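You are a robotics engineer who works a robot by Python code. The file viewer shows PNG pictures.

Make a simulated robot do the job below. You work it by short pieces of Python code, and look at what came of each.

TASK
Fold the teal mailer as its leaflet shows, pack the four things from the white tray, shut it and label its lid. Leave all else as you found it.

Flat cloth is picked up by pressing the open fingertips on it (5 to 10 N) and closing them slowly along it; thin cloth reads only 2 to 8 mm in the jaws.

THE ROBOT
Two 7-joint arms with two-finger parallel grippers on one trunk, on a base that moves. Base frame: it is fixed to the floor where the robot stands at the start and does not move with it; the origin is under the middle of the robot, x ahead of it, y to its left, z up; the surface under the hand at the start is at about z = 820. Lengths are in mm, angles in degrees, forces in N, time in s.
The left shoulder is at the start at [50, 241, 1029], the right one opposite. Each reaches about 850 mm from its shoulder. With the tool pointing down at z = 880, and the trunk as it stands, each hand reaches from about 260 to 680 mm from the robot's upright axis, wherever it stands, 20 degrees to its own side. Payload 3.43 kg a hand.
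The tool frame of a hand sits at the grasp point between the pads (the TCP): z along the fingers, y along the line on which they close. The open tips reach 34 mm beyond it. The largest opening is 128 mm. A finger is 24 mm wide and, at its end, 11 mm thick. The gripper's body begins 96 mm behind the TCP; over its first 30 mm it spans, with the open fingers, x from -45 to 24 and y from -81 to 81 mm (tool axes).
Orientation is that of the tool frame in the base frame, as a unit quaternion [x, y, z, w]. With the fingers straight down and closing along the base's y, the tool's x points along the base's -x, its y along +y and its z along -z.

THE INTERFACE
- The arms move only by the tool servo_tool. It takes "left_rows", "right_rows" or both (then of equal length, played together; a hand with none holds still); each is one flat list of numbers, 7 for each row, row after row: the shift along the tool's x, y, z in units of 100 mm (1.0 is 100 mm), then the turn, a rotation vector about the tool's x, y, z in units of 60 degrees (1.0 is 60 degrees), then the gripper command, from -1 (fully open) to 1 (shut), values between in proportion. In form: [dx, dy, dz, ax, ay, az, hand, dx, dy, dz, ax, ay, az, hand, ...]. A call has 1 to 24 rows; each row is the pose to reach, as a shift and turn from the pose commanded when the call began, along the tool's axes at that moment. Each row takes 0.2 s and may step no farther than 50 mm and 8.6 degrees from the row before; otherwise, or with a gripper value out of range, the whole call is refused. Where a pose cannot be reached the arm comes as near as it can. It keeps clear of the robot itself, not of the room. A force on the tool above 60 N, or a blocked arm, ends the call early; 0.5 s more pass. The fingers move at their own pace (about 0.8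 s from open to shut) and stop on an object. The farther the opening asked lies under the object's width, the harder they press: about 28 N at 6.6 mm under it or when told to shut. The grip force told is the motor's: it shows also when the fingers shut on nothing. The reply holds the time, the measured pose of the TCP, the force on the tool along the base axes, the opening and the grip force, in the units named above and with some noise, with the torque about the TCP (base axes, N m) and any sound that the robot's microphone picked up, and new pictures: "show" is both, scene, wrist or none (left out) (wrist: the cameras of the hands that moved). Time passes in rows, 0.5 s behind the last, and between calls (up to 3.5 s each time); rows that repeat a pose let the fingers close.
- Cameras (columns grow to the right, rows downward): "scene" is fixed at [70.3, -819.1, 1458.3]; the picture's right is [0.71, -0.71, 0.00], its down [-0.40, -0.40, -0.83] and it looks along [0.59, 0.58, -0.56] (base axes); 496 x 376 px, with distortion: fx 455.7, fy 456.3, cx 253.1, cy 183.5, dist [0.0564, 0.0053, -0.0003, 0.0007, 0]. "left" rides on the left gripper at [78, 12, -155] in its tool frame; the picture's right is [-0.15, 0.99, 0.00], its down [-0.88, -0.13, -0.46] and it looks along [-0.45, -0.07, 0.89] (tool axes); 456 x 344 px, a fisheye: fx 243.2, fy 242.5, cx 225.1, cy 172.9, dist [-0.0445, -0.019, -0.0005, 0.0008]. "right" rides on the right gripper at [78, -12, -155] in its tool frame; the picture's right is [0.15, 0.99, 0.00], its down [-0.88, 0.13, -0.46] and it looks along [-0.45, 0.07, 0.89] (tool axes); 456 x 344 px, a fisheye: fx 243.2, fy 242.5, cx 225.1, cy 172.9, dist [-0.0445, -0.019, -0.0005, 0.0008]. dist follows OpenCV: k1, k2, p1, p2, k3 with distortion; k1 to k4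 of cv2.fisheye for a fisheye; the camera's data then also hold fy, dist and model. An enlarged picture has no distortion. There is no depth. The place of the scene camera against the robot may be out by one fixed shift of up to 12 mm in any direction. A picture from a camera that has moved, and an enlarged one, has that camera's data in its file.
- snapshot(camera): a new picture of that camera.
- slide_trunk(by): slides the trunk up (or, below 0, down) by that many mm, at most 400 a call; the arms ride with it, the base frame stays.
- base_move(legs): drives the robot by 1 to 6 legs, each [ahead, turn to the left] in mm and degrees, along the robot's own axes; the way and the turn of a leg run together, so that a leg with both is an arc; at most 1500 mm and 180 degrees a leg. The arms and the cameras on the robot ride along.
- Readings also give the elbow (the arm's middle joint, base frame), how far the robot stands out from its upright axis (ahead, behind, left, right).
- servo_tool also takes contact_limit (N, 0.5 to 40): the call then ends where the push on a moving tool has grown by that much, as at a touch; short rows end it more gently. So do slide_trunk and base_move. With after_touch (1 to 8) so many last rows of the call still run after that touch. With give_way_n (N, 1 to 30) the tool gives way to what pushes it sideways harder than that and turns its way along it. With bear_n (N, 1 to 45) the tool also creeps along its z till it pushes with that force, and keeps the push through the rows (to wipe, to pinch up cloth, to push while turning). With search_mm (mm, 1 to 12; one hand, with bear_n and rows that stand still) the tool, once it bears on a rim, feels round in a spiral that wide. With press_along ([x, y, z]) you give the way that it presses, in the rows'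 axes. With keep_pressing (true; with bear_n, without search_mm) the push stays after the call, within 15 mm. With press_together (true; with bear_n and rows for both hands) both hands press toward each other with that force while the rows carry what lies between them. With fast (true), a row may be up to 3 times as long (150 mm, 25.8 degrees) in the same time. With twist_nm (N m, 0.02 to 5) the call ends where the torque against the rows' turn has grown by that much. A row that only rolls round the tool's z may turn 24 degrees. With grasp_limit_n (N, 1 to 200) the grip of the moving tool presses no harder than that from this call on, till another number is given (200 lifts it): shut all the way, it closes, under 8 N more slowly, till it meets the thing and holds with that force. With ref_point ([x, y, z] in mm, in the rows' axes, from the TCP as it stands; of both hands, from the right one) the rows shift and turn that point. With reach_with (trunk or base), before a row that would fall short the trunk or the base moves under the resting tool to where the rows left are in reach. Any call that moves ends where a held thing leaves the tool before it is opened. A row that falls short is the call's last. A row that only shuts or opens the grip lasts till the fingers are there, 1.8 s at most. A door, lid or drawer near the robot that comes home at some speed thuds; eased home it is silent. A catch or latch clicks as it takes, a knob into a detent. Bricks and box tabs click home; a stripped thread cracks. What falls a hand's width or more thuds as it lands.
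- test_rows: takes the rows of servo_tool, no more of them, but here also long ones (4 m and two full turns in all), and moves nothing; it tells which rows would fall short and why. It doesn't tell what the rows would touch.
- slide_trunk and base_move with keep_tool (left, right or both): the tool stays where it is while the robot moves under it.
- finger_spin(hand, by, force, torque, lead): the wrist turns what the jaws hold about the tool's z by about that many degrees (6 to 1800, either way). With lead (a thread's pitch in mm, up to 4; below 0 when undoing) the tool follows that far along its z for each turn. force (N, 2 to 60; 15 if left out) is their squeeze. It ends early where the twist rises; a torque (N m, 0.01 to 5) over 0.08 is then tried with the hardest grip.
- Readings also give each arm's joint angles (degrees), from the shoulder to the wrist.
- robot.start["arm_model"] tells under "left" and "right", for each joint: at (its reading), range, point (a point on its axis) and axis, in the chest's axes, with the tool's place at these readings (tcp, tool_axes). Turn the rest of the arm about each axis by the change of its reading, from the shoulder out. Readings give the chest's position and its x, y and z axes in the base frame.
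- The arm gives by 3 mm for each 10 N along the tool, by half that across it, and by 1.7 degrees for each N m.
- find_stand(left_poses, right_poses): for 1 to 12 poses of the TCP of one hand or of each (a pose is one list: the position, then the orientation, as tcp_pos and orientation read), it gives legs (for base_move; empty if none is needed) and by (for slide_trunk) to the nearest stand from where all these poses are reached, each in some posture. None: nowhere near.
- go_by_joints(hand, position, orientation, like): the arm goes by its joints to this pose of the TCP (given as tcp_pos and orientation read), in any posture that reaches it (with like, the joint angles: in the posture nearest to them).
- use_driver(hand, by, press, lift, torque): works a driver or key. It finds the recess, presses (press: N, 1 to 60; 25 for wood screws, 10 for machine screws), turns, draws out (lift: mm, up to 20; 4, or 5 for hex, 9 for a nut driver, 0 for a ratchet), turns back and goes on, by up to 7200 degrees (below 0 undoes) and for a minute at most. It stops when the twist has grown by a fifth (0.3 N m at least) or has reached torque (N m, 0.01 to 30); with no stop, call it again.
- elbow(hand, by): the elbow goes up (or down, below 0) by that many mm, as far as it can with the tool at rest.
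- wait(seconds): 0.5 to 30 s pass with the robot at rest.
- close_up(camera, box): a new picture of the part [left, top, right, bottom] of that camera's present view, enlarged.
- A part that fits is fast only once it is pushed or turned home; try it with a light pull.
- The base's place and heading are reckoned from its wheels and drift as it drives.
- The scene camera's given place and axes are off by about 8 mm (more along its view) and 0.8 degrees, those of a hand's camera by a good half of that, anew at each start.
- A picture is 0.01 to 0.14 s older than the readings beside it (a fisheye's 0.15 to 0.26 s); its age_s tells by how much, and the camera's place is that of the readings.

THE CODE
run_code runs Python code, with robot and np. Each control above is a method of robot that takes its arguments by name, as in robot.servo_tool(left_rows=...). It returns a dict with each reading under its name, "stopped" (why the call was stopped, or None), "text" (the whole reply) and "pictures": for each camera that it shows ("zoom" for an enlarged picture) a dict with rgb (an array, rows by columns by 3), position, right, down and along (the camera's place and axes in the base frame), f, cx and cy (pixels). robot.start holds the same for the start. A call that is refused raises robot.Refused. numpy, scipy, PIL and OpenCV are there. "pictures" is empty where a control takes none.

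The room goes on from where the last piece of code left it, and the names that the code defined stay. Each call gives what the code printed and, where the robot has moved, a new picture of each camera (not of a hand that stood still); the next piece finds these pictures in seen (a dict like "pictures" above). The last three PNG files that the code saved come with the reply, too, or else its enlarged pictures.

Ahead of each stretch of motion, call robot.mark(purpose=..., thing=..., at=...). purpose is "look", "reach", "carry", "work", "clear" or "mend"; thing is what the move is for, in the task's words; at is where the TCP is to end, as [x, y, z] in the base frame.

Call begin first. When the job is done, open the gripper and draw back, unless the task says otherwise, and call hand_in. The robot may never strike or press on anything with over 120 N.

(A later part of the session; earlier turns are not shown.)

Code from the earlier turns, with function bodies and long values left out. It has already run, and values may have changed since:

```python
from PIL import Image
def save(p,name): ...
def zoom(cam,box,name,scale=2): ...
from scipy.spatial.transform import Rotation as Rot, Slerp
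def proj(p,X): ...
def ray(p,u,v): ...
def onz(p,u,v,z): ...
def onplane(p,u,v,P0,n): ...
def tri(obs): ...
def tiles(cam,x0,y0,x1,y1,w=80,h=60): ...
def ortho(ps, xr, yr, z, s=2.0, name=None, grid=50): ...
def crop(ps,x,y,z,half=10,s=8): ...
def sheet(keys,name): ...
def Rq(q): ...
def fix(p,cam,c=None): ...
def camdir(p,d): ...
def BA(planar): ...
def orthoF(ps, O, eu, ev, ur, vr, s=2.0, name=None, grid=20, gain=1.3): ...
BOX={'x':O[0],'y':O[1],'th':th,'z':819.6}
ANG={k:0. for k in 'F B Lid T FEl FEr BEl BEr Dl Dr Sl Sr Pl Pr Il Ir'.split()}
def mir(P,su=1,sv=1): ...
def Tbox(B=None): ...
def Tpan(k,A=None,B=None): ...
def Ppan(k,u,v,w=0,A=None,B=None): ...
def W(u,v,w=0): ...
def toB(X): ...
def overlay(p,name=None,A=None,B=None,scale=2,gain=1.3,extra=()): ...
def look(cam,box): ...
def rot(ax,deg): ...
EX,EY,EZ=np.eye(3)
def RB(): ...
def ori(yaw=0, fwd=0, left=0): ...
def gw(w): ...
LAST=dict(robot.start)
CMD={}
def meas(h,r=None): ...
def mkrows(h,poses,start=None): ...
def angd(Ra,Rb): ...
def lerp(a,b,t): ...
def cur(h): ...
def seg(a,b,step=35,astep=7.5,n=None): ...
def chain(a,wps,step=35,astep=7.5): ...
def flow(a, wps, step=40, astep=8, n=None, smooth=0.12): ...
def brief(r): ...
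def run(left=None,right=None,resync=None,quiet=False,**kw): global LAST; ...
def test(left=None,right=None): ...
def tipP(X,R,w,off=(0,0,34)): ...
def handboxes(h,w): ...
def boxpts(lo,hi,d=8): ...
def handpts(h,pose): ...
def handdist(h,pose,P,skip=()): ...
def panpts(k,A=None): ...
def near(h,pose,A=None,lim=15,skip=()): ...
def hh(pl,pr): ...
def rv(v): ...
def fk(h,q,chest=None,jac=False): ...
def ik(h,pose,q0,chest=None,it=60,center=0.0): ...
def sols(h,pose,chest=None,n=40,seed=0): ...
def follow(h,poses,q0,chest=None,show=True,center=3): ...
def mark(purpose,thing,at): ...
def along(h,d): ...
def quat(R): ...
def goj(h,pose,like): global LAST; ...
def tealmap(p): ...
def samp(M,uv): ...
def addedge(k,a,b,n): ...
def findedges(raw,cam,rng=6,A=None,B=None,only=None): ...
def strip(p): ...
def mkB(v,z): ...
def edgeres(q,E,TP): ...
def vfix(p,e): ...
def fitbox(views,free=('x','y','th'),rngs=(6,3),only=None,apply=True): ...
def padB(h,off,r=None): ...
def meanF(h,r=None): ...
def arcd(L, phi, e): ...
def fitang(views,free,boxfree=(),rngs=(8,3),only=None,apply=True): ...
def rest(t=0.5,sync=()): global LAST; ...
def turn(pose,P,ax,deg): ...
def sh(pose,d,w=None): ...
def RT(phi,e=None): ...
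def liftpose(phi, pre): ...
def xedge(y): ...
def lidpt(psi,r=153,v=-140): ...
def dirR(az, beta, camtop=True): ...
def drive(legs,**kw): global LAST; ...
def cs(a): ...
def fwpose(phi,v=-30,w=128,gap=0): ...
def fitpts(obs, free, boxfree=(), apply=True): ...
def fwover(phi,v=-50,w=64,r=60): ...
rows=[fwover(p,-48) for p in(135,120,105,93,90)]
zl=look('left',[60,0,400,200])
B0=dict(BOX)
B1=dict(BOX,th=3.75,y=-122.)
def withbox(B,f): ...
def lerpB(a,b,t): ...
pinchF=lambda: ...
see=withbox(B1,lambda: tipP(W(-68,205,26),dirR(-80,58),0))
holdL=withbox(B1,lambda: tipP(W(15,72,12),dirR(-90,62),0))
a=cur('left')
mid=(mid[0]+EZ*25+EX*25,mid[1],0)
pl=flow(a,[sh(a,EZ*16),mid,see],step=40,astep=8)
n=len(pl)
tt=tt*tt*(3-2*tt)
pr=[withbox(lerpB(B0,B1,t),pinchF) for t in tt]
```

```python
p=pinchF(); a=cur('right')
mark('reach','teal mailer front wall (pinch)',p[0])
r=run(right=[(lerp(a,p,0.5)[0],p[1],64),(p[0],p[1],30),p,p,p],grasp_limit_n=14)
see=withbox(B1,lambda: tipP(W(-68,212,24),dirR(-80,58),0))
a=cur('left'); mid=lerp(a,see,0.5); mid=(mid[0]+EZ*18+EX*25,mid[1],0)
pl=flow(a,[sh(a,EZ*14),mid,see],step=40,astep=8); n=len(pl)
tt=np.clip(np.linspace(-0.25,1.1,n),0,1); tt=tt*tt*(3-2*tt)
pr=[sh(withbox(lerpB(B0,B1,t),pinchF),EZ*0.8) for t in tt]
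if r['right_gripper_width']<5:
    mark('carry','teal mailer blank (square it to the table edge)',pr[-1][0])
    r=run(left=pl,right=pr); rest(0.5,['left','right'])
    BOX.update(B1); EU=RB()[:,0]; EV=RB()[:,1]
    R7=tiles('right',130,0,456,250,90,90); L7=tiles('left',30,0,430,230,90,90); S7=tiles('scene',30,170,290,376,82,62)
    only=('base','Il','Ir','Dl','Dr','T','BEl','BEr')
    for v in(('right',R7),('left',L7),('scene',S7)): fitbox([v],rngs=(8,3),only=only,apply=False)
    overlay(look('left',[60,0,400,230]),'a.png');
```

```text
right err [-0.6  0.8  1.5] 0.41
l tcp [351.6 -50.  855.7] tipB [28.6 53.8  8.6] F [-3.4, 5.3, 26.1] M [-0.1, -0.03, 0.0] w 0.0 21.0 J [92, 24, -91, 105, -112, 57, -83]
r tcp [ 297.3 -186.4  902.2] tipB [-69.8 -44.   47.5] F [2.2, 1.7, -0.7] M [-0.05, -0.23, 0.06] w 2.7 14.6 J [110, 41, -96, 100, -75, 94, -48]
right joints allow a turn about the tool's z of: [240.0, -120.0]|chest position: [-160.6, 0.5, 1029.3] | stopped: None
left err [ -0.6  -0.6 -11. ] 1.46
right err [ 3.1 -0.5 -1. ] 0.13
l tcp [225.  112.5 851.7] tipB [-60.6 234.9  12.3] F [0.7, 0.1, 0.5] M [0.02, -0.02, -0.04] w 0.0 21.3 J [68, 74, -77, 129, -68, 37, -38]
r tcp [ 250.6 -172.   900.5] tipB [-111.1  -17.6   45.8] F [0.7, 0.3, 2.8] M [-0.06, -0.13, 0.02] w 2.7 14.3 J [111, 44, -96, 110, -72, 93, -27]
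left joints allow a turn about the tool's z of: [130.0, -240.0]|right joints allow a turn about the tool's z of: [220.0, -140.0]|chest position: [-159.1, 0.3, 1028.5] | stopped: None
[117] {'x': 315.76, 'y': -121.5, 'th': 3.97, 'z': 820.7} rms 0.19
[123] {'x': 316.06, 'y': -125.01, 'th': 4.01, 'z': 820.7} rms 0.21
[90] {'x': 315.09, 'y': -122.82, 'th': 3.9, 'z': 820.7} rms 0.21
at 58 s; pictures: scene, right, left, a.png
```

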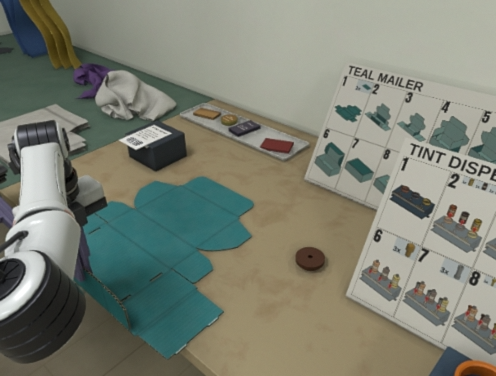

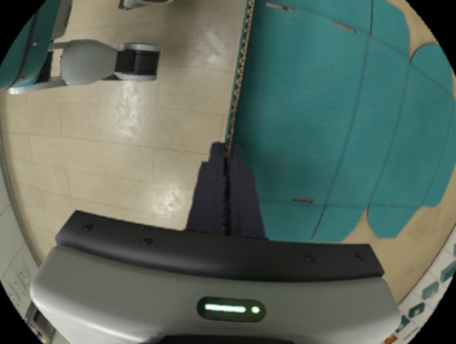

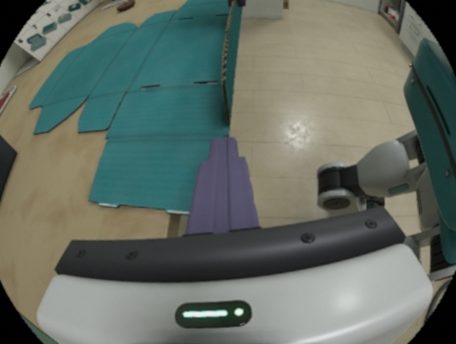

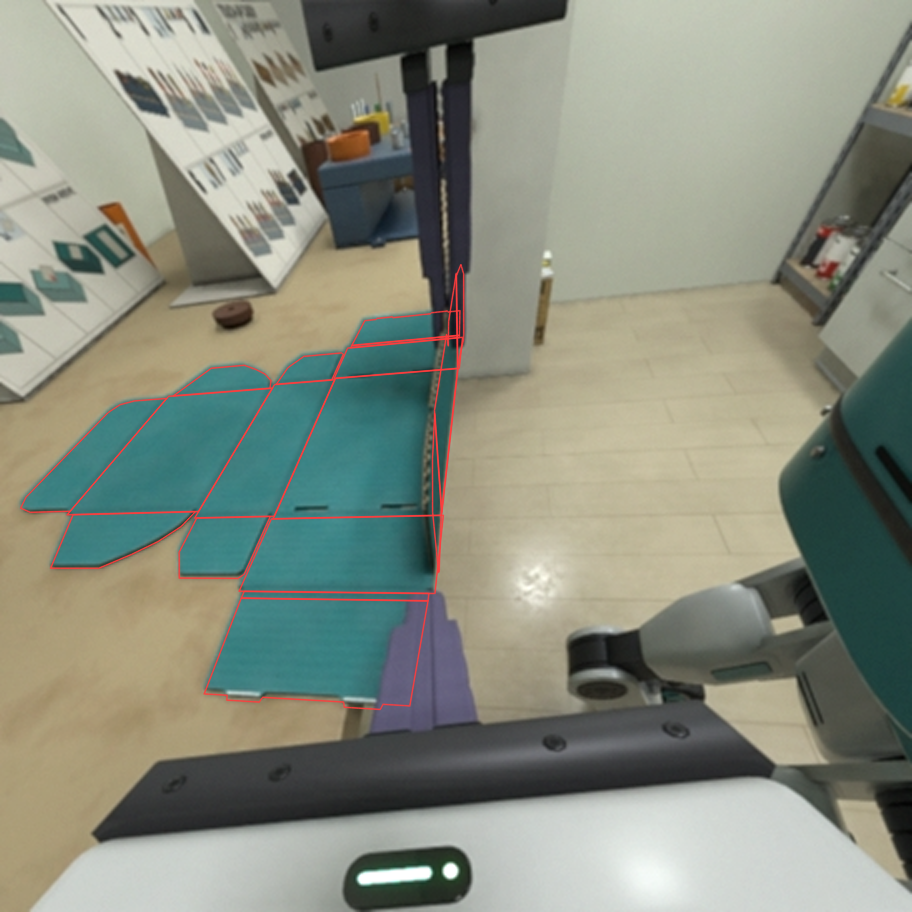

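```python
BOX.update(x=315.7,y=-122.8,th=3.97); EU=RB()[:,0]; EV=RB()[:,1]
LL=[look('left',b) for b in([40,20,100,80],[60,0,120,60],[20,40,80,100],[80,0,140,60])]
sc=fix(robot.start['pictures']['scene'],'scene')
P0=onz(sc,305,180,822); P1=onz(sc,375,211,822); ex=(P1-P0)/np.linalg.norm(P1-P0); print(P0,P1)
best=None
for tilt in(15,20,25):
    up=np.cross(EZ,ex)*np.sin(np.radians(tilt))+EZ*np.cos(np.radians(tilt)); nrm=np.cross(ex,up)
    X=onplane(sc,350,63,P0,nrm); print(tilt,(X-P0)@ex,(X-P0)@up)
tilt=20; up=np.cross(EZ,ex)*np.sin(np.radians(tilt))+EZ*np.cos(np.radians(tilt))
orthoF(LL,P0,up,-ex,(-10,280),(-440,10),2.6,'a.png',grid=0);
zoom('left',[62,8,112,58],'b.png');
```

```text
[ 817.91097519 -212.08698409  822.        ] [ 830.42415673 -408.78234496  822.        ]
15 47.62617758715558 300.38667761654784
20 33.431169865687494 298.52391035026494
25 19.304278618038076 298.9452355502413
at 58 s; pictures: a.png, b.png
```

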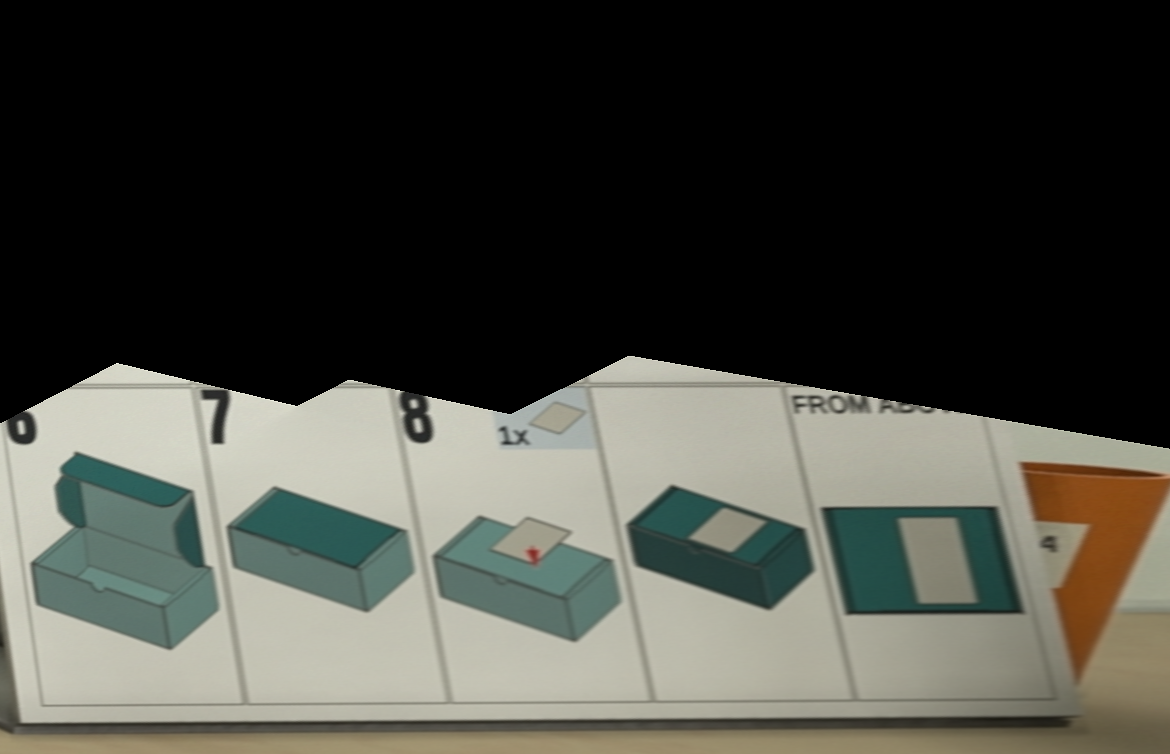

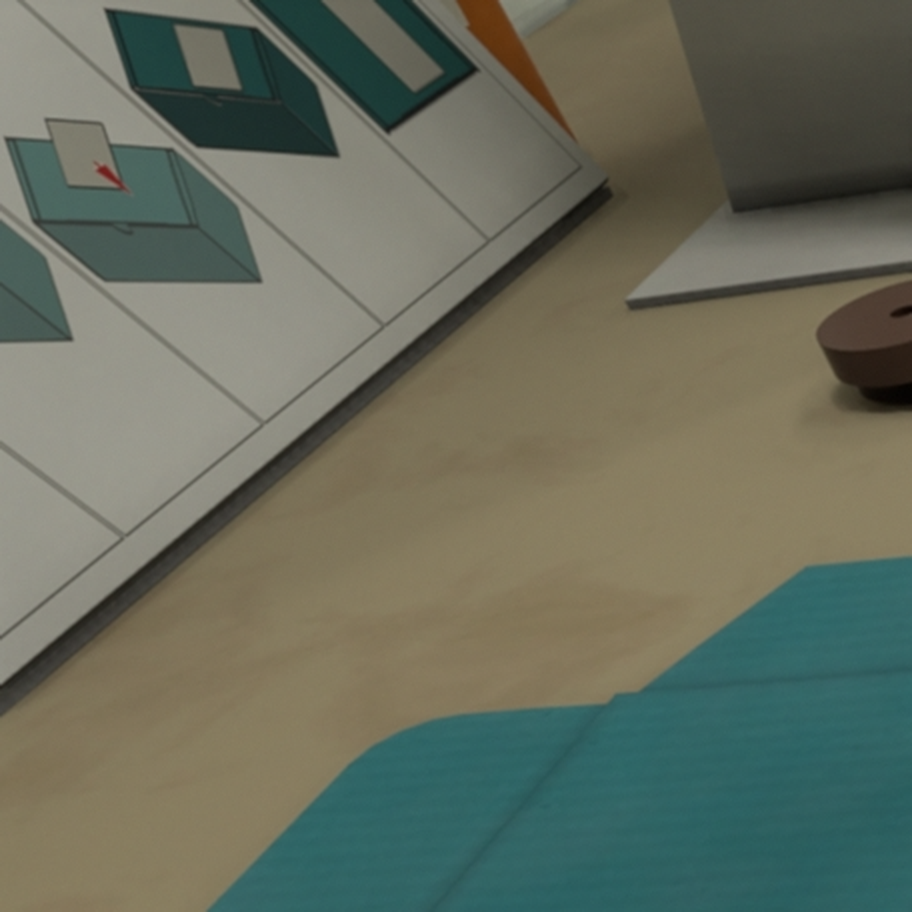

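```python
LL=[look('left',b) for b in([60,0,110,50],[70,0,110,40],[50,10,100,60])]
tilt=32; up=np.cross(EZ,ex)*np.sin(np.radians(tilt))+EZ*np.cos(np.radians(tilt))
im=orthoF(LL,P0,up,-ex,(10,140),(-410,-220),6,'a.png',grid=0);
```

```text
at 58 s; pictures: a.png
```

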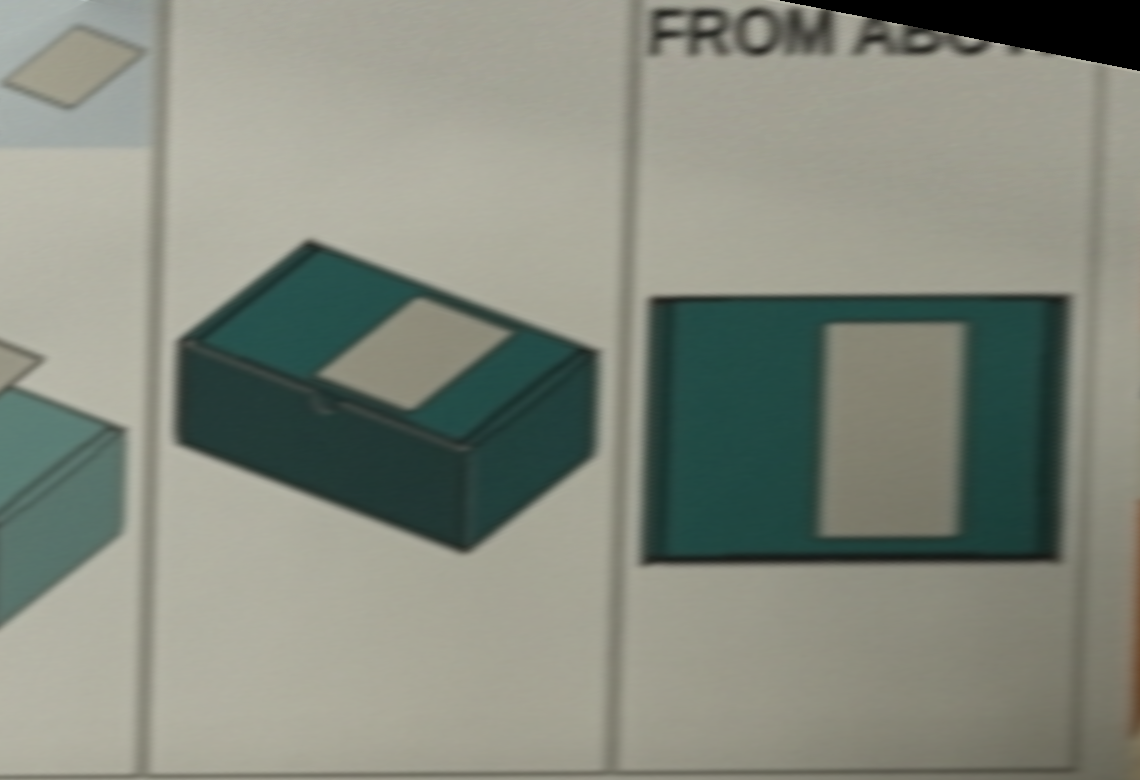

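```python
def Tbox(B=None):
    B=B or BOX; T=np.eye(4); T[:3,:3]=Rot.from_euler('z',B['th'],degrees=True).as_matrix(); T[:3,3]=[B['x'],B['y'],B['z']]
    t=B.get('tilt',0)
    if t:
        p=np.array([-(B['x']-xedge(B['y'])),0,-1.3]); M=np.eye(4); M[:3,:3]=rot(EY,-t); M[:3,3]=p-M[:3,:3]@p; T=T@M
    return T
BOX['tilt']=0.
def lowest(h,p): return handpts(h,p)[:,2].min()-819.5
Bt=dict(BOX,tilt=17.); At=dict(ANG,B=-2,Lid=-1)
for az,beta in((57,62),(65,62),(70,62),(65,58)):
    R=dirR(az,beta); d=RB()@np.array([*cs(az),0])
    tgt=tipP(W(192,-120,12*np.sin(np.radians(beta))+2.5),R,0); pre=sh(tgt,-d*62)
    print(az,beta,round(lowest('right',tgt),1),withbox(Bt,lambda: (near('right',pre,At,14),near('right',tgt,At,14))))
    follow('right',[tgt],LAST['right_joint angles'],np.array(LAST['chest position']))
P=handpts('left',cur('left')); Q=np.array([toB(x) for x in P[P[:,2].argsort()[:6]]]); print(Q.round(1))
```

```text
57 62 3.7 ({'Ir': (8.7, 'body')}, {'Dr': (7.4, 'fing'), 'Sr': (10.0, 'body'), 'Pr': (7.6, 'body'), 'Ir': (6.5, 'body')})
[ 501 -255  850] [ 74  49 -73  59 -44  56 -72] err 0.0/0.0 elbow [ 101. -463.  973.]
65 62 3.7 ({'Ir': (12.2, 'body')}, {'Dr': (8.9, 'fing'), 'Ir': (6.7, 'body')})
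[ 505 -257  850] [ 76  41 -73  43 -42  71 -82] err 0.0/0.0 elbow [ 130. -432.  977.]
70 62 3.7 ({}, {'Dr': (9.6, 'fing'), 'Ir': (11.0, 'body')})
[ 507 -258  850] [ 79  33 -74  26 -41  82 -90] err 0.0/0.0 elbow [ 157. -395.  984.]
65 58 3.7 ({}, {'Dr': (5.8, 'fing')})
[ 505 -256  851] [ 79  41 -75  44 -45  71 -79] err 0.0/0.0 elbow [ 133. -430.  985.]
[[-59.9 221.5   2.5]
 [-70.7 219.6   2.6]
 [-70.7 219.6   2.6]
 [-81.5 217.7   2.7]
 [-61.1 228.5   7.2]
 [-71.9 226.6   7.3]]
at 58 s; pictures: none, as the robot has not moved
```

```python
holdL=tipP(W(10,74,12),dirR(-90,63),0)
for psi in(90,120,135,142):
    print(psi,near('left',holdL,dict(ANG,B=psi,Lid=4),22))
def touch(h,pose,A,pans,n,gap=1.35):
    # slide the pose along n (the panel's outer normal) until it just touches the panels
    P=np.vstack([panpts(k,A) for k in pans]); lo,hi=-40.,70.
    s=hi
    while s>lo:
        d=handdist(h,sh(pose,n*s),P)[0]
        if d<=gap+0.15: break
        s-=max(0.15,(d-gap)*0.9)
    return sh(pose,n*s)
def lidpose(psi):
    az=np.interp(psi,[20,60,100,135],[65,76,85,90]); beta=np.interp(psi,[20,50,90,135],[59,66,62,52])
    r=np.interp(psi,[20,70,115],[122,120,98]); v=np.interp(psi,[20,80,115],[-120,-116,-92])
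    A=dict(ANG,B=psi); c,s=cs(psi); n=RB()@np.array([s,0,-c])
    return touch('right',tipP(W(69+r*c,v,r*s),dirR(az,beta),0),A,('B','Lid','Dr','BEr'),n),A
LP=[]
for psi in(20,30,40,50,60,70,80,90,100,110,120,130,138):
    p,A=lidpose(psi); LP.append(p); print(psi,toB(p[0]+p[1][:,2]*34).round(),near('right',p,A,12),hh(holdL,p))
follow('right',LP[::3],LAST['right_joint angles'],np.array(LAST['chest position']));
```

```text
90 {'base': (2.3, 'fing'), 'FEl': (20.5, 'body'), 'BEl': (20.3, 'body'), 'Sl': (16.4, 'fing')}
120 {'base': (2.3, 'fing'), 'B': (14.0, 'fing'), 'Lid': (21.6, 'fing'), 'FEl': (20.5, 'body'), 'BEl': (7.5, 'fing'), 'Dl': (18.7, 'fing'), 'Sl': (16.4, 'fing')}
135 {'base': (2.3, 'fing'), 'B': (-0.4, 'fing'), 'Lid': (10.6, 'fing'), 'FEl': (20.5, 'body'), 'BEl': (-6.9, 'fing'), 'Dl': (7.0, 'fing'), 'Sl': (16.4, 'fing')}
142 {'base': (2.3, 'fing'), 'B': (-5.4, 'fing'), 'Lid': (4.6, 'fing'), 'FEl': (20.5, 'body'), 'BEl': (-8.0, 'fing'), 'Dl': (-0.8, 'fing'), 'Sl': (16.4, 'fing')}
20 [ 199. -120.   -2.] {'Dr': (1.4, 'fing')} (247.5, 'fing')
30 [ 199. -119.   18.] {'Dr': (1.4, 'fing')} (246.5, 'fing')
40 [ 194. -119.   39.] {'Dr': (1.5, 'fing')} (244.4, 'fing')
50 [ 184. -118.   61.] {'Dr': (1.5, 'fing')} (240.9, 'fing')
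60 [ 169. -117.   81.] {'Dr': (1.5, 'fing')} (236.3, 'fing')
70 [ 148. -117.   99.] {'Dr': (1.5, 'fing')} (229.9, 'fing')
80 [ 122. -116.  108.] {'Dr': (1.4, 'fing')} (220.7, 'fing')
90 [  95. -109.  110.] {'Dr': (1.4, 'fing')} (206.6, 'fing')
100 [  70. -102.  107.] {'Lid': (8.2, 'fing'), 'Dr': (1.4, 'fing')} (193.3, 'fing')
110 [ 50. -95. 100.] {'Lid': (2.4, 'fing'), 'Dr': (1.4, 'fing')} (180.5, 'fing')
120 [ 33. -92.  92.] {'Lid': (1.4, 'fing'), 'Dr': (1.4, 'fing')} (172.7, 'fing')
130 [ 17. -92.  85.] {'Lid': (1.5, 'fing'), 'Dr': (1.4, 'fing')} (169.1, 'fing')
138 [  6. -92.  76.] {'Lid': (1.5, 'fing'), 'Dr': (1.6, 'fing')} (165.6, 'fing')
[ 513 -256  836] [ 77  38 -74  38 -44  72 -82] err 0.0/0.0 elbow [ 141. -418.  978.]
[ 500 -258  896] [ 83  32 -71  21 -41  89 -90] err 0.0/0.0 elbow [ 163. -388. 1000.]
[ 443 -260  944] [ 85  45 -72  45 -40  89 -81] err 0.0/0.0 elbow [ 125. -445. 1015.]
[ 372 -243  939] [ 85  56 -74  69 -41  85 -75] err 0.0/0.0 elbow [  80. -487. 1017.]
[ 330 -241  918] [ 85  62 -76  81 -44  84 -74] err 0.0/0.0 elbow [  56. -504. 1018.]
at 58 s; pictures: none, as the robot has not moved
```

```python
holdL=tipP(W(1,80,13),dirR(-87,71),0)
for psi in(90,130,136): print(psi,near('left',holdL,dict(ANG,B=psi,Lid=4),20))
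az,beta=65,59; R=dirR(az,beta); dI=RB()@np.array([*cs(az),0])
tgt=tipP(W(192,-120,12*np.sin(np.radians(beta))+3),R,0); pre=sh(tgt,-dI*66+EZ*2)
a=cur('right'); o=(a[0],a[1],36); u1=sh(o,EZ*42)
m=lerp(u1,pre,0.62); m=(m[0]+EZ*38,m[1],0)
pr=[o,o]+flow(o,[u1,m,sh(pre,EZ*14),pre],step=42,astep=8); n=len(pr)
a=cur('left'); pl=[]
tl=np.interp(np.arange(n),[0,4,n-6,n],[0,0,17,17])
for t in tl: pl.append(sh(a,-EZ*(np.sin(np.radians(t))*30+min(t,3)/3*1.8)+EU*30*(1-np.cos(np.radians(t)))))
print(n)
for i in range(n): print(i,pr[i][0].round(),withbox(dict(BOX,tilt=tl[i]),lambda: near('right',pr[i],At,12)))
test(left=pl,right=pr);
```

```text
90 {'base': (2.2, 'fing'), 'Sl': (10.9, 'fing'), 'Il': (12.8, 'body')}
130 {'base': (2.2, 'fing'), 'B': (17.0, 'fing'), 'BEl': (11.1, 'fing'), 'Sl': (10.9, 'fing'), 'Il': (12.8, 'body')}
136 {'base': (2.2, 'fing'), 'B': (10.6, 'fing'), 'Lid': (16.9, 'fing'), 'BEl': (4.8, 'fing'), 'Dl': (15.7, 'fing'), 'Sl': (10.9, 'fing'), 'Il': (12.8, 'body')}
14
0 [ 251. -172.  900.] {}
1 [ 251. -172.  900.] {}
2 [ 251. -172.  922.] {}
3 [ 263. -180.  938.] {'F': (10.4, 'fing')}
4 [ 286. -194.  938.] {}
5 [ 311. -210.  935.] {}
6 [ 335. -226.  932.] {}
7 [ 360. -241.  929.] {}
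8 [ 385. -257.  925.] {}
9 [ 409. -273.  914.] {}
10 [ 434. -288.  899.] {'BEr': (1.6, 'fing')}
11 [ 459. -304.  882.] {'BEr': (5.7, 'fing')}
12 [ 477. -315.  866.] {}
13 [ 481. -318.  853.] {}
every row is in reach
at 58 s; pictures: scene
```

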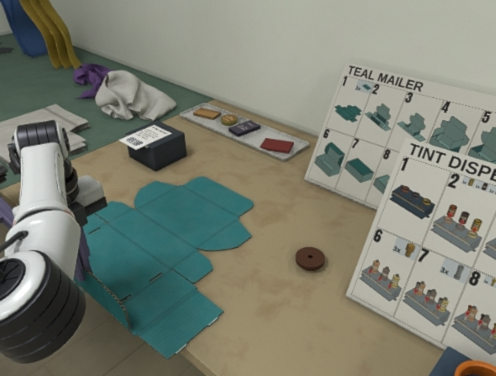

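```python
a=cur('right'); o=(a[0],a[1],36); u1=sh(o,EZ*50)
m=lerp(u1,pre,0.7); m=(m[0]+EZ*45-EY*12,m[1],0)
pr=[o,o]+flow(o,[u1,m,sh(pre,EZ*22),pre],step=40,astep=8); n=len(pr); pr+=[pre]*2; N=len(pr)
a=cur('left'); tl=np.interp(np.arange(N),[0,N-7,N-1],[0,0,17])
pl=[sh(a,-EZ*(np.sin(np.radians(t))*30+min(t,3)/3*2.0)+EU*30*(1-np.cos(np.radians(t)))) for t in tl]
bad=[(i,withbox(dict(BOX,tilt=tl[i]),lambda: near('right',pr[i],At,11))) for i in range(N)]; bad=[b for b in bad if b[1]]; print(bad)
if not bad:
    mark('reach','teal mailer back wall and lid (tip the blank, get under the lid)',pre[0])
    r=run(left=pl,right=pr); rest(0.5)
    BOX['tilt']=17.; ANG.update(B=-2,Lid=-1)
    zs_=look('scene',[80,140,290,320]); overlay(zs_,'a.png'); zr=look('right',[100,0,360,240]); overlay(zr,'b.png');
```

```text
[]
left err [-0.  -0.4  0.9] 0.16
right err [-2.7  1.3  2.4] 0.18
l tcp [226.2 112.3 842.1] tipB [-68.2 212.7   2.8] F [-0.7, -0.9, 2.7] M [-0.08, -0.05, -0.02] w 0.0 21.7 J [67, 74, -77, 128, -68, 36, -40]
r tcp [ 478.7 -316.7  855.9] tipB [ 161.4 -178.3   17.6] F [-1.0, -0.8, -0.5] M [0.0, -0.01, 0.02] w 0.1 8.1 J [79, 48, -78, 44, -39, 75, -84]
left joints allow a turn about the tool's z of: [130.0, -240.0]|right joints allow a turn about the tool's z of: [270.0, -90.0]|chest position: [-158.4, 0.4, 1029.7] | stopped: None
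at 63 s; pictures: scene, right, left, a.png, b.png
```

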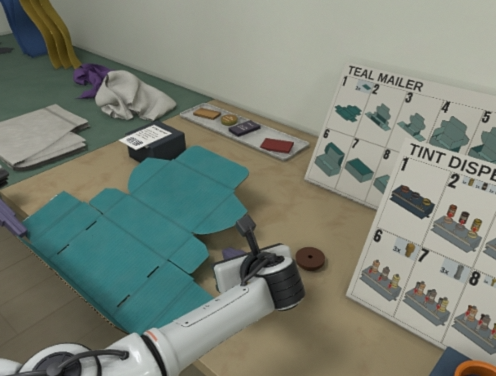

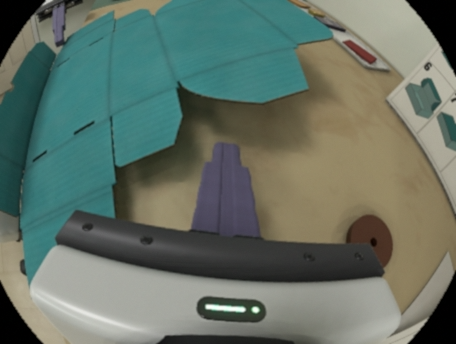

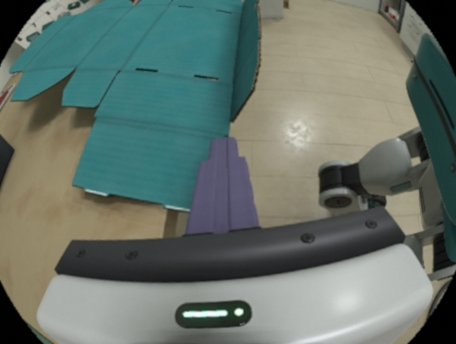

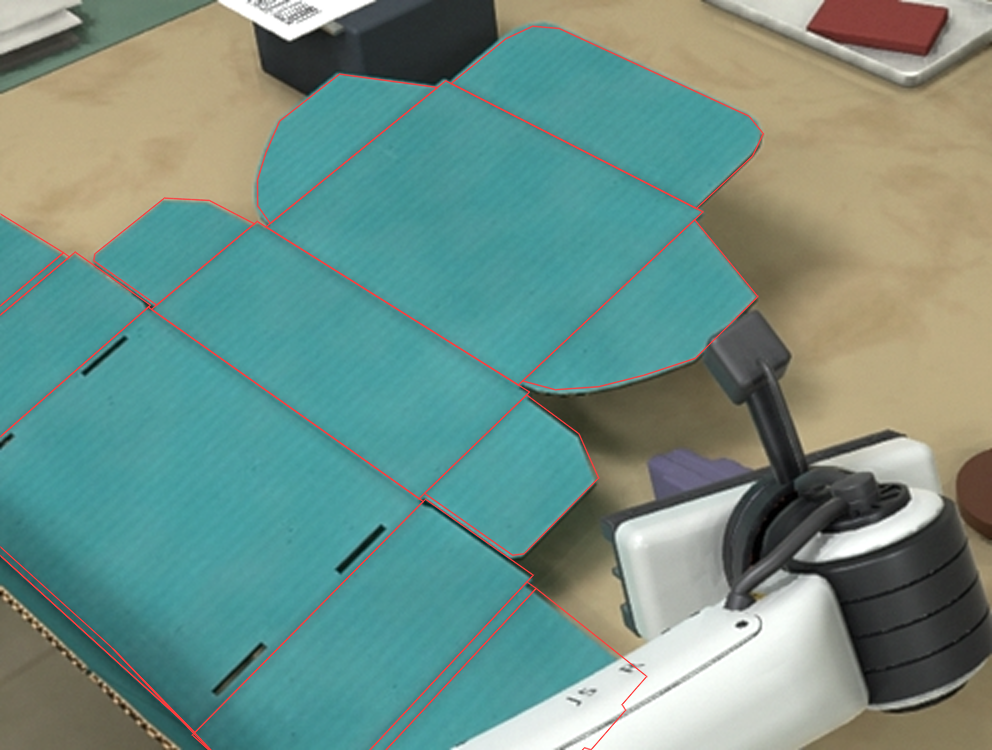

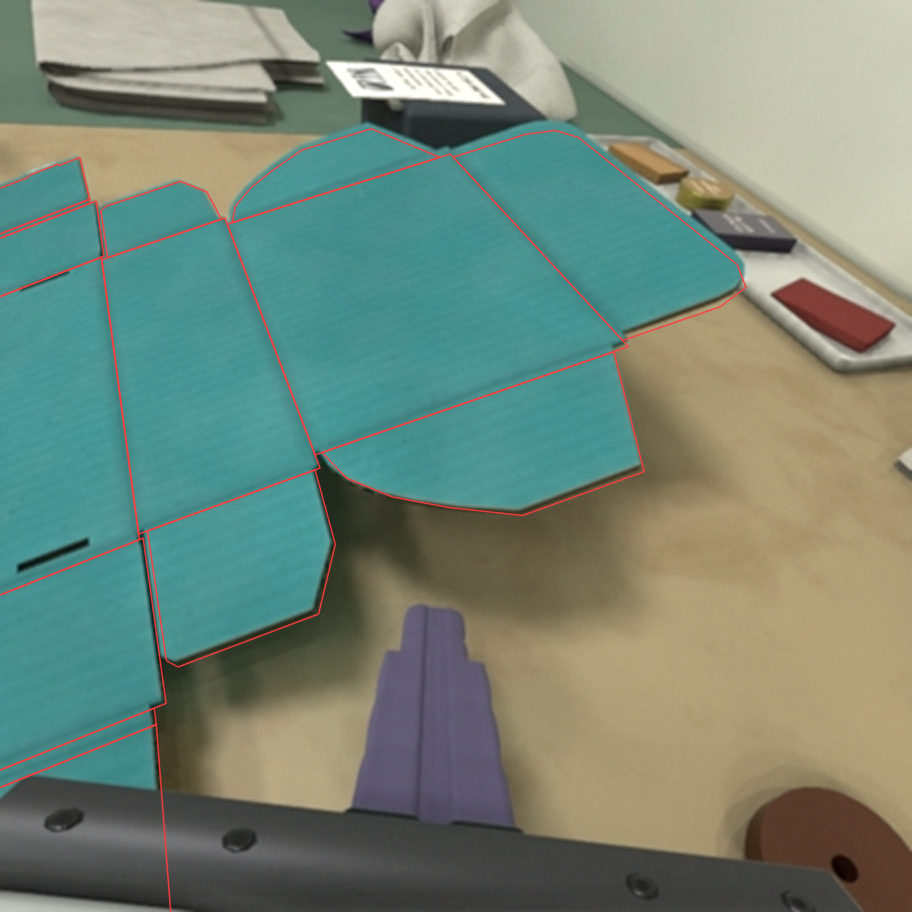

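```python
CMD['right']=meas('right')
mark('reach','teal mailer lid (fingers under it)',tgt[0])
BOX['tilt']=0.
a=cur('left'); hov=sh(holdL,EZ*14); m=lerp(a,hov,0.35); m=(m[0]+EZ*10+EU*8,m[1],0)
pl=flow(a,[sh(a,EZ*16+EU*4),m,hov],step=30,astep=6)
print([withbox(dict(BOX,tilt=14.5),lambda: near('left',p,At,7)) for p in pl])
pr=flow(cur('right'),[tgt],step=22)
r=run(right=pr+[tgt]*len(pl),left=[a]*len(pr)+pl)
zr=look('left',[60,0,400,230]); overlay(zr,'b.png',B=dict(BOX,tilt=14.5));
```

```text
[{}, {}, {}, {}, {}, {'base': (6.1, 'fing'), 'Sl': (6.1, 'fing')}, {'base': (5.7, 'fing'), 'Il': (4.9, 'body')}, {'base': (5.5, 'fing'), 'Il': (3.4, 'body')}]
left err [-0.7 -1.7 -0.8] 0.48
right err [ 0.5 -0.5 -1.2] 0.29
l tcp [306.6 -12.7 858. ] tipB [ 0.3 78.4 26.3] F [0.7, 0.3, -1.0] M [-0.01, 0.01, 0.03] w 0.0 21.8 J [63, 46, -73, 105, -59, 34, -54]
r tcp [ 505.6 -256.9  850.3] tipB [ 192.6 -120.6   12.1] F [-0.3, 0.0, -0.6] M [-0.01, -0.02, -0.03] w 0.1 8.9 J [79, 42, -78, 44, -41, 69, -80]
left joints allow a turn about the tool's z of: [120.0, -310.0]|right joints allow a turn about the tool's z of: [270.0, -90.0]|chest position: [-159.0, 0.2, 1029.7] | stopped: None
at 66 s; pictures: scene, right, left, b.png
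```

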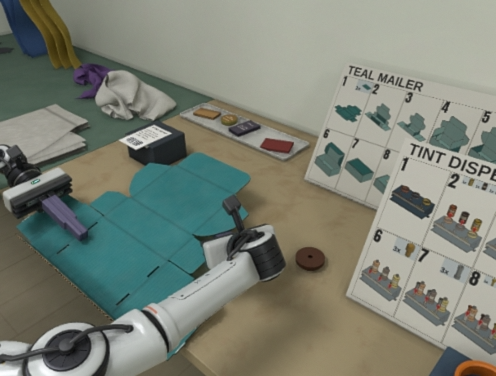

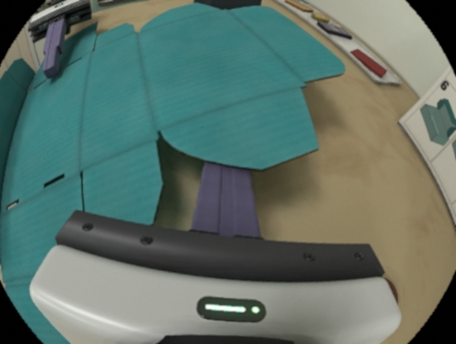

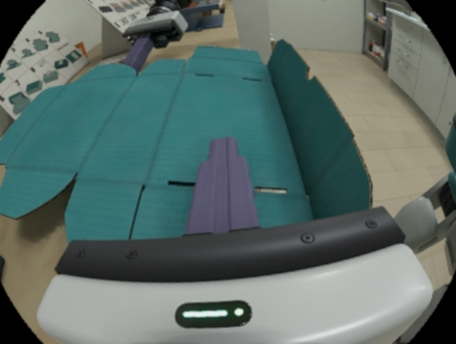

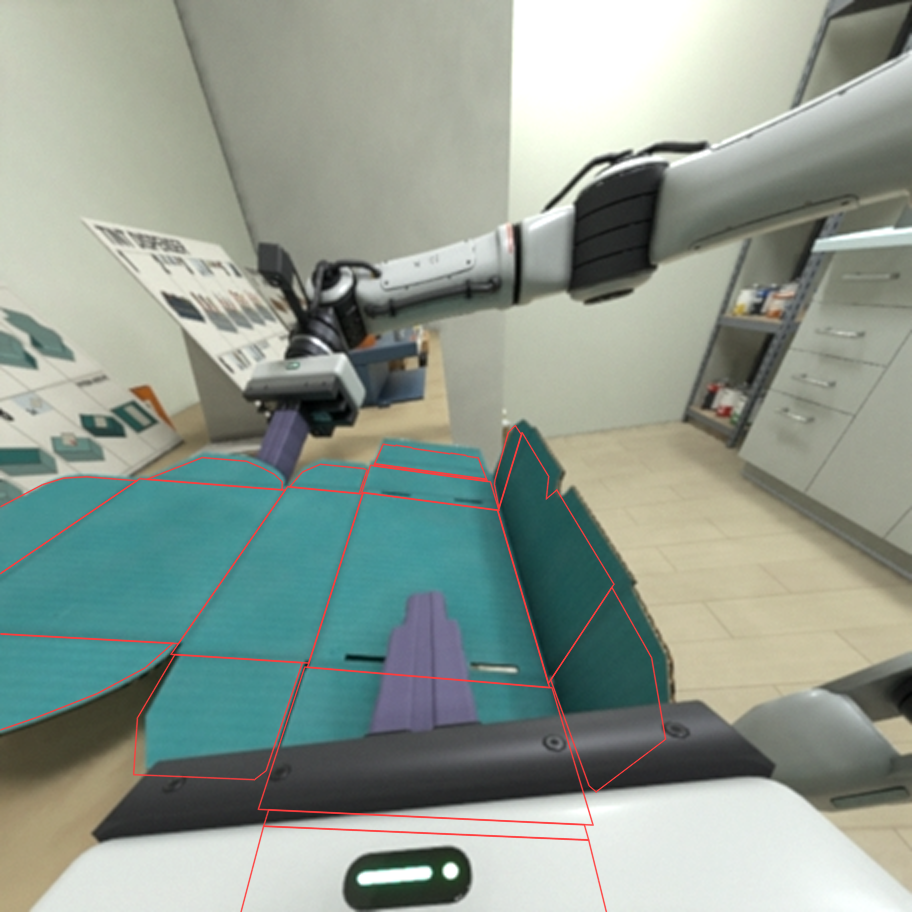

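```python
CMD['left']=meas('left'); a=cur('left')
mark('work','teal mailer base (hold it down)',a[0]-EZ*15)
r=run(left=seg(a,sh(a,-EZ*13),n=4)+[sh(a,-EZ*13)]*5,bear_n=30,press_along=along('left',-EZ),keep_pressing=True)
rest(); print(meanF('right'),meanF('left'))
ANG.update(B=24,Lid=3)
R8=tiles('right',20,0,400,230,90,90); L8=tiles('left',30,0,430,230,90,90)
zl=look('left',[60,0,400,230]); overlay(zl,'a.png'); zr=look('right',[40,0,400,230]); overlay(zr,'b.png');
```

```text
l tcp [310.5 -12.6 843.1] tipB [ 4.5 77.7 13. ] F [0.2, 0.5, 30.8] M [-0.88, -0.1, -0.01] w 0.0 21.3 J [58, 44, -70, 103, -56, 33, -61]
r tcp [ 502.6 -256.3  850.2] tipB [ 189.7 -119.8   12. ] F [-0.6, 0.7, -3.0] M [-0.05, -0.04, 0.01] w 0.1 8.9 J [79, 42, -78, 44, -41, 69, -80]
left joints allow a turn about the tool's z of: [120.0, -320.0]|chest position: [-160.5, -0.8, 1029.5] | stopped: None
[-0.39284054  0.83921172 -3.12      ] [-0.3108926  -0.57986704 29.78      ]
at 69 s; pictures: scene, left, a.png, b.png
```

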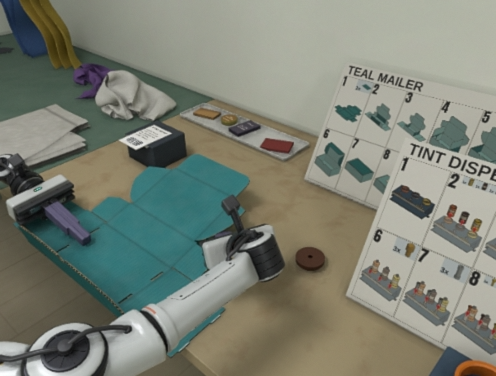

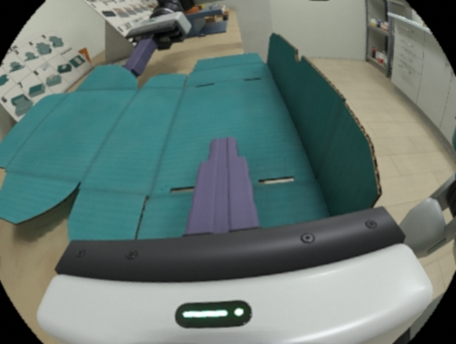

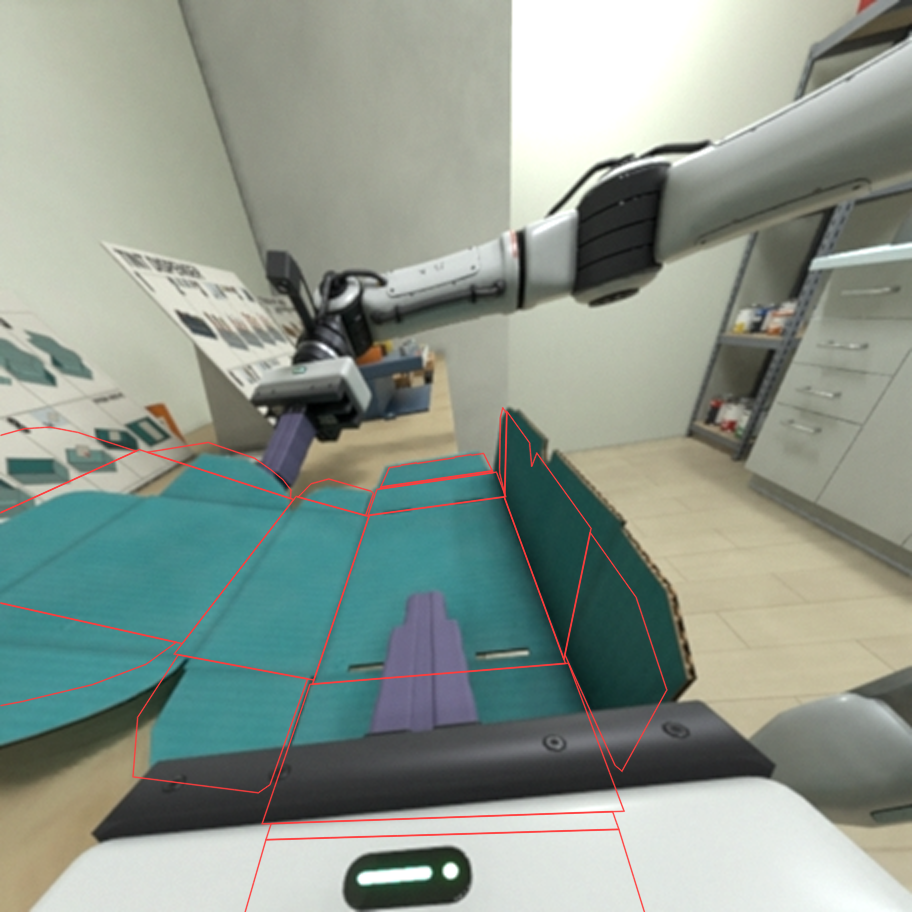

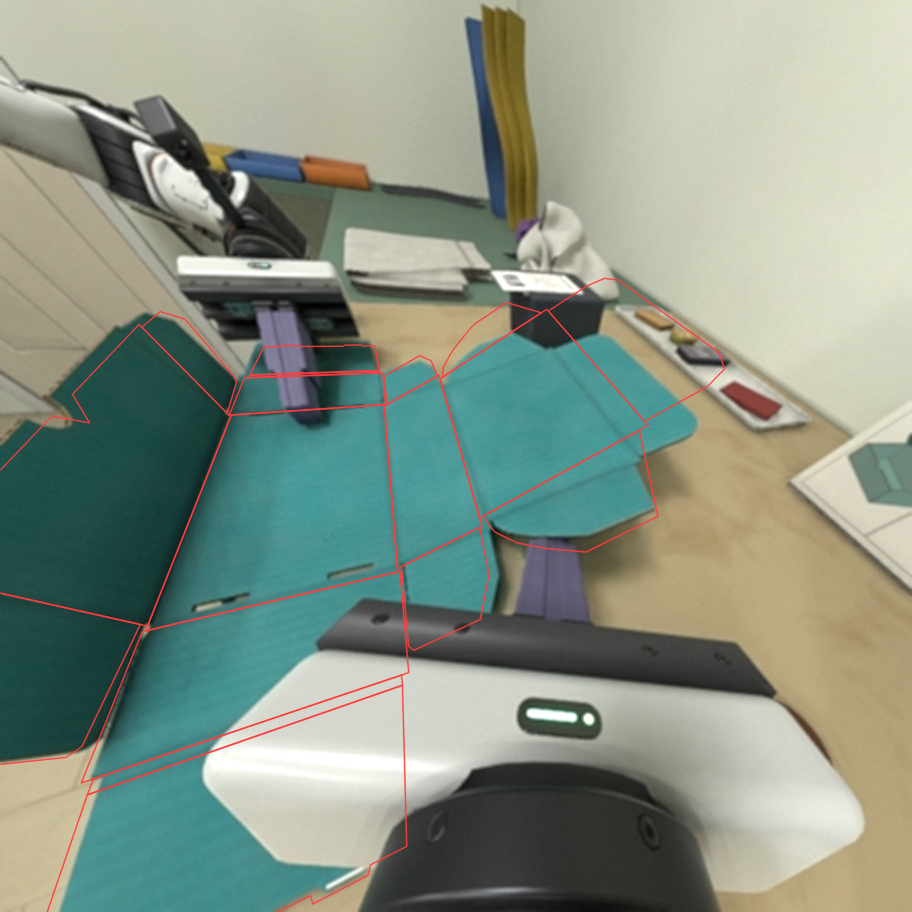

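```python
CMD['right']=meas('right'); ANG.update(Lid=0)
def lidpose(psi):
    az=np.interp(psi,[20,60,100,135],[65,74,85,90]); beta=np.interp(psi,[20,50,90,135],[59,66,62,52])
    r=np.interp(psi,[20,70,115],[120,116,98]); v=np.interp(psi,[25,50,80,115],[-118,-110,-108,-92])
    A=dict(ANG,B=psi); c,s=cs(psi); n=RB()@np.array([s,0,-c])
    return touch('right',tipP(W(69+r*c,v,r*s),dirR(az,beta),0),A,('B','Lid','Dr','BEr'),n),A
rows=[lidpose(p)[0] for p in(32,38,45,53,62,72,82,91,97)]
print([toB(p[0]+p[1][:,2]*34).round() for p in rows])
mark('work','teal mailer back wall',rows[-1][0])
r=run(right=rows); rest(); print(meanF('right'),meanF('left'))
ANG.update(B=92,Lid=0)
zl=look('left',[60,0,400,230]); overlay(zl,'a.png'); zs_=look('scene',[0,100,250,300]); overlay(zs_,'b.png');
```

```text
[array([ 197., -116.,   20.]), array([ 195., -114.,   31.]), array([ 190., -112.,   46.]), array([ 183., -110.,   61.]), array([ 169., -109.,   79.]), array([ 146., -109.,   96.]), array([ 119., -107.,  105.]), array([  93., -103.,  108.]), array([  78., -100.,  107.])]
right err [ 0.5 -2.4  3.3] 0.56
l tcp [310.9 -12.4 843. ] tipB [ 5.  77.9 12.8] F [1.3, 0.3, 30.1] M [-0.87, -0.1, 0.01] w 0.0 21.5 J [57, 44, -70, 103, -56, 33, -61]
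r tcp [ 400.  -249.4  947.9] tipB [  78.6 -102.6  110.6] F [2.4, -3.7, -0.8] M [-0.07, -0.03, -0.07] w 0.1 8.6 J [86, 52, -77, 60, -38, 86, -78]
right joints allow a turn about the tool's z of: [270.0, -100.0]|chest position: [-160.0, -0.2, 1030.6] | stopped: None
[ 2.0140513  -3.47778628 -0.47      ] [ 0.38764805  0.6747807  29.93      ]
at 71 s; pictures: scene, right, a.png, b.png
```

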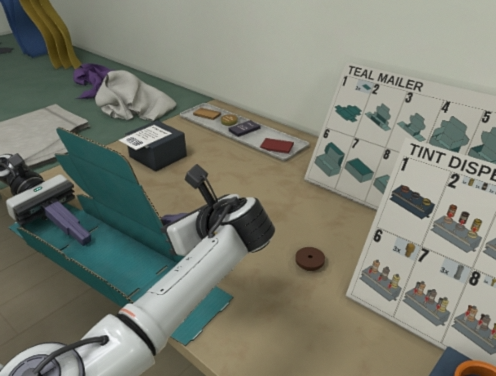

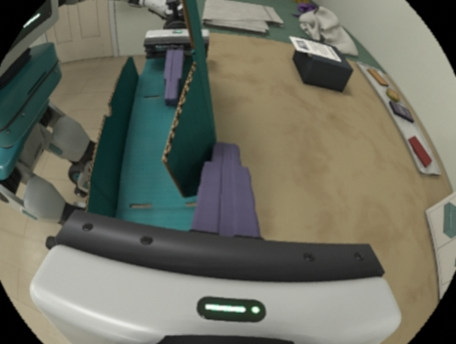

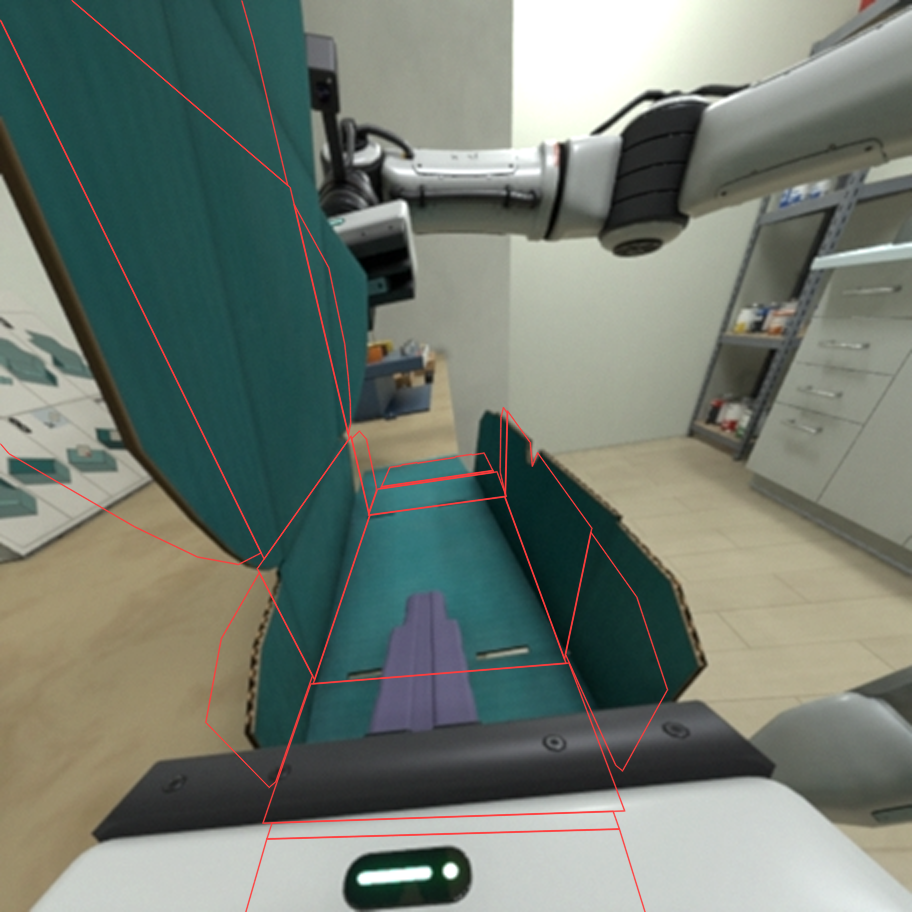

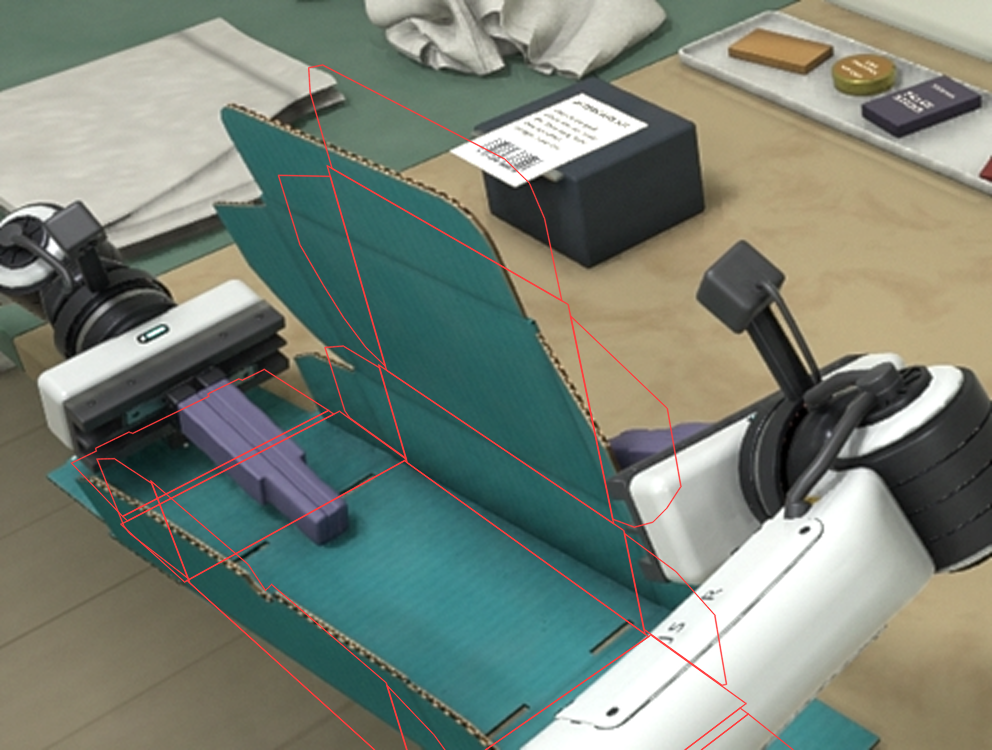

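```python
zr=look('right',[90,20,290,230]); Image.fromarray(np.clip(zr['rgb']*1.6,0,255).astype(np.uint8)).resize((912,912),Image.LANCZOS).save('a.png')
obs=[(zs_,'Lid',276.5,-102,533,321),(zs_,'Dl',247.5,165.5,216,204),(zs_,'base',50.7,-106.5,629,625),(zs_,'base',22.3,-106.5,592,650),(zs_,'base',-22.3,-106.5,527,706),(zs_,'base',-22.3,106.5,266,545),
(zl,'base',-22.3,106.5,478,656),(zl,'base',-50.7,106.5,527,651),(zl,'base',50.7,106.5,348,675),(zl,'FEl',-124.5,175,704,664),(zl,'BEl',124.5,175,251,738),(zl,'B',142,110,277,570),(zs_,'F',-141.7,-11,271,590)]
fitpts(obs,['B','Lid','F','FEl','BEl','Dl'],('x','y','th'))
EU=RB()[:,0]; EV=RB()[:,1]
ANG['Dr']=30
overlay(zr,'b.png',gain=1.6); overlay(zs_,'c.png');
```

```text
{'B': 98.8, 'Lid': 4.2, 'F': 79.7, 'FEl': 0.5, 'BEl': 2.1, 'Dl': -0.3} {'x': 323.74, 'y': -120.76, 'th': 9.57} res [0.9 0.8 1.5 3.  1.2 1.1 1.8 1.3 2.6 1.3 0.2 2.1 2.6]
at 71 s; pictures: a.png, b.png, c.png
```

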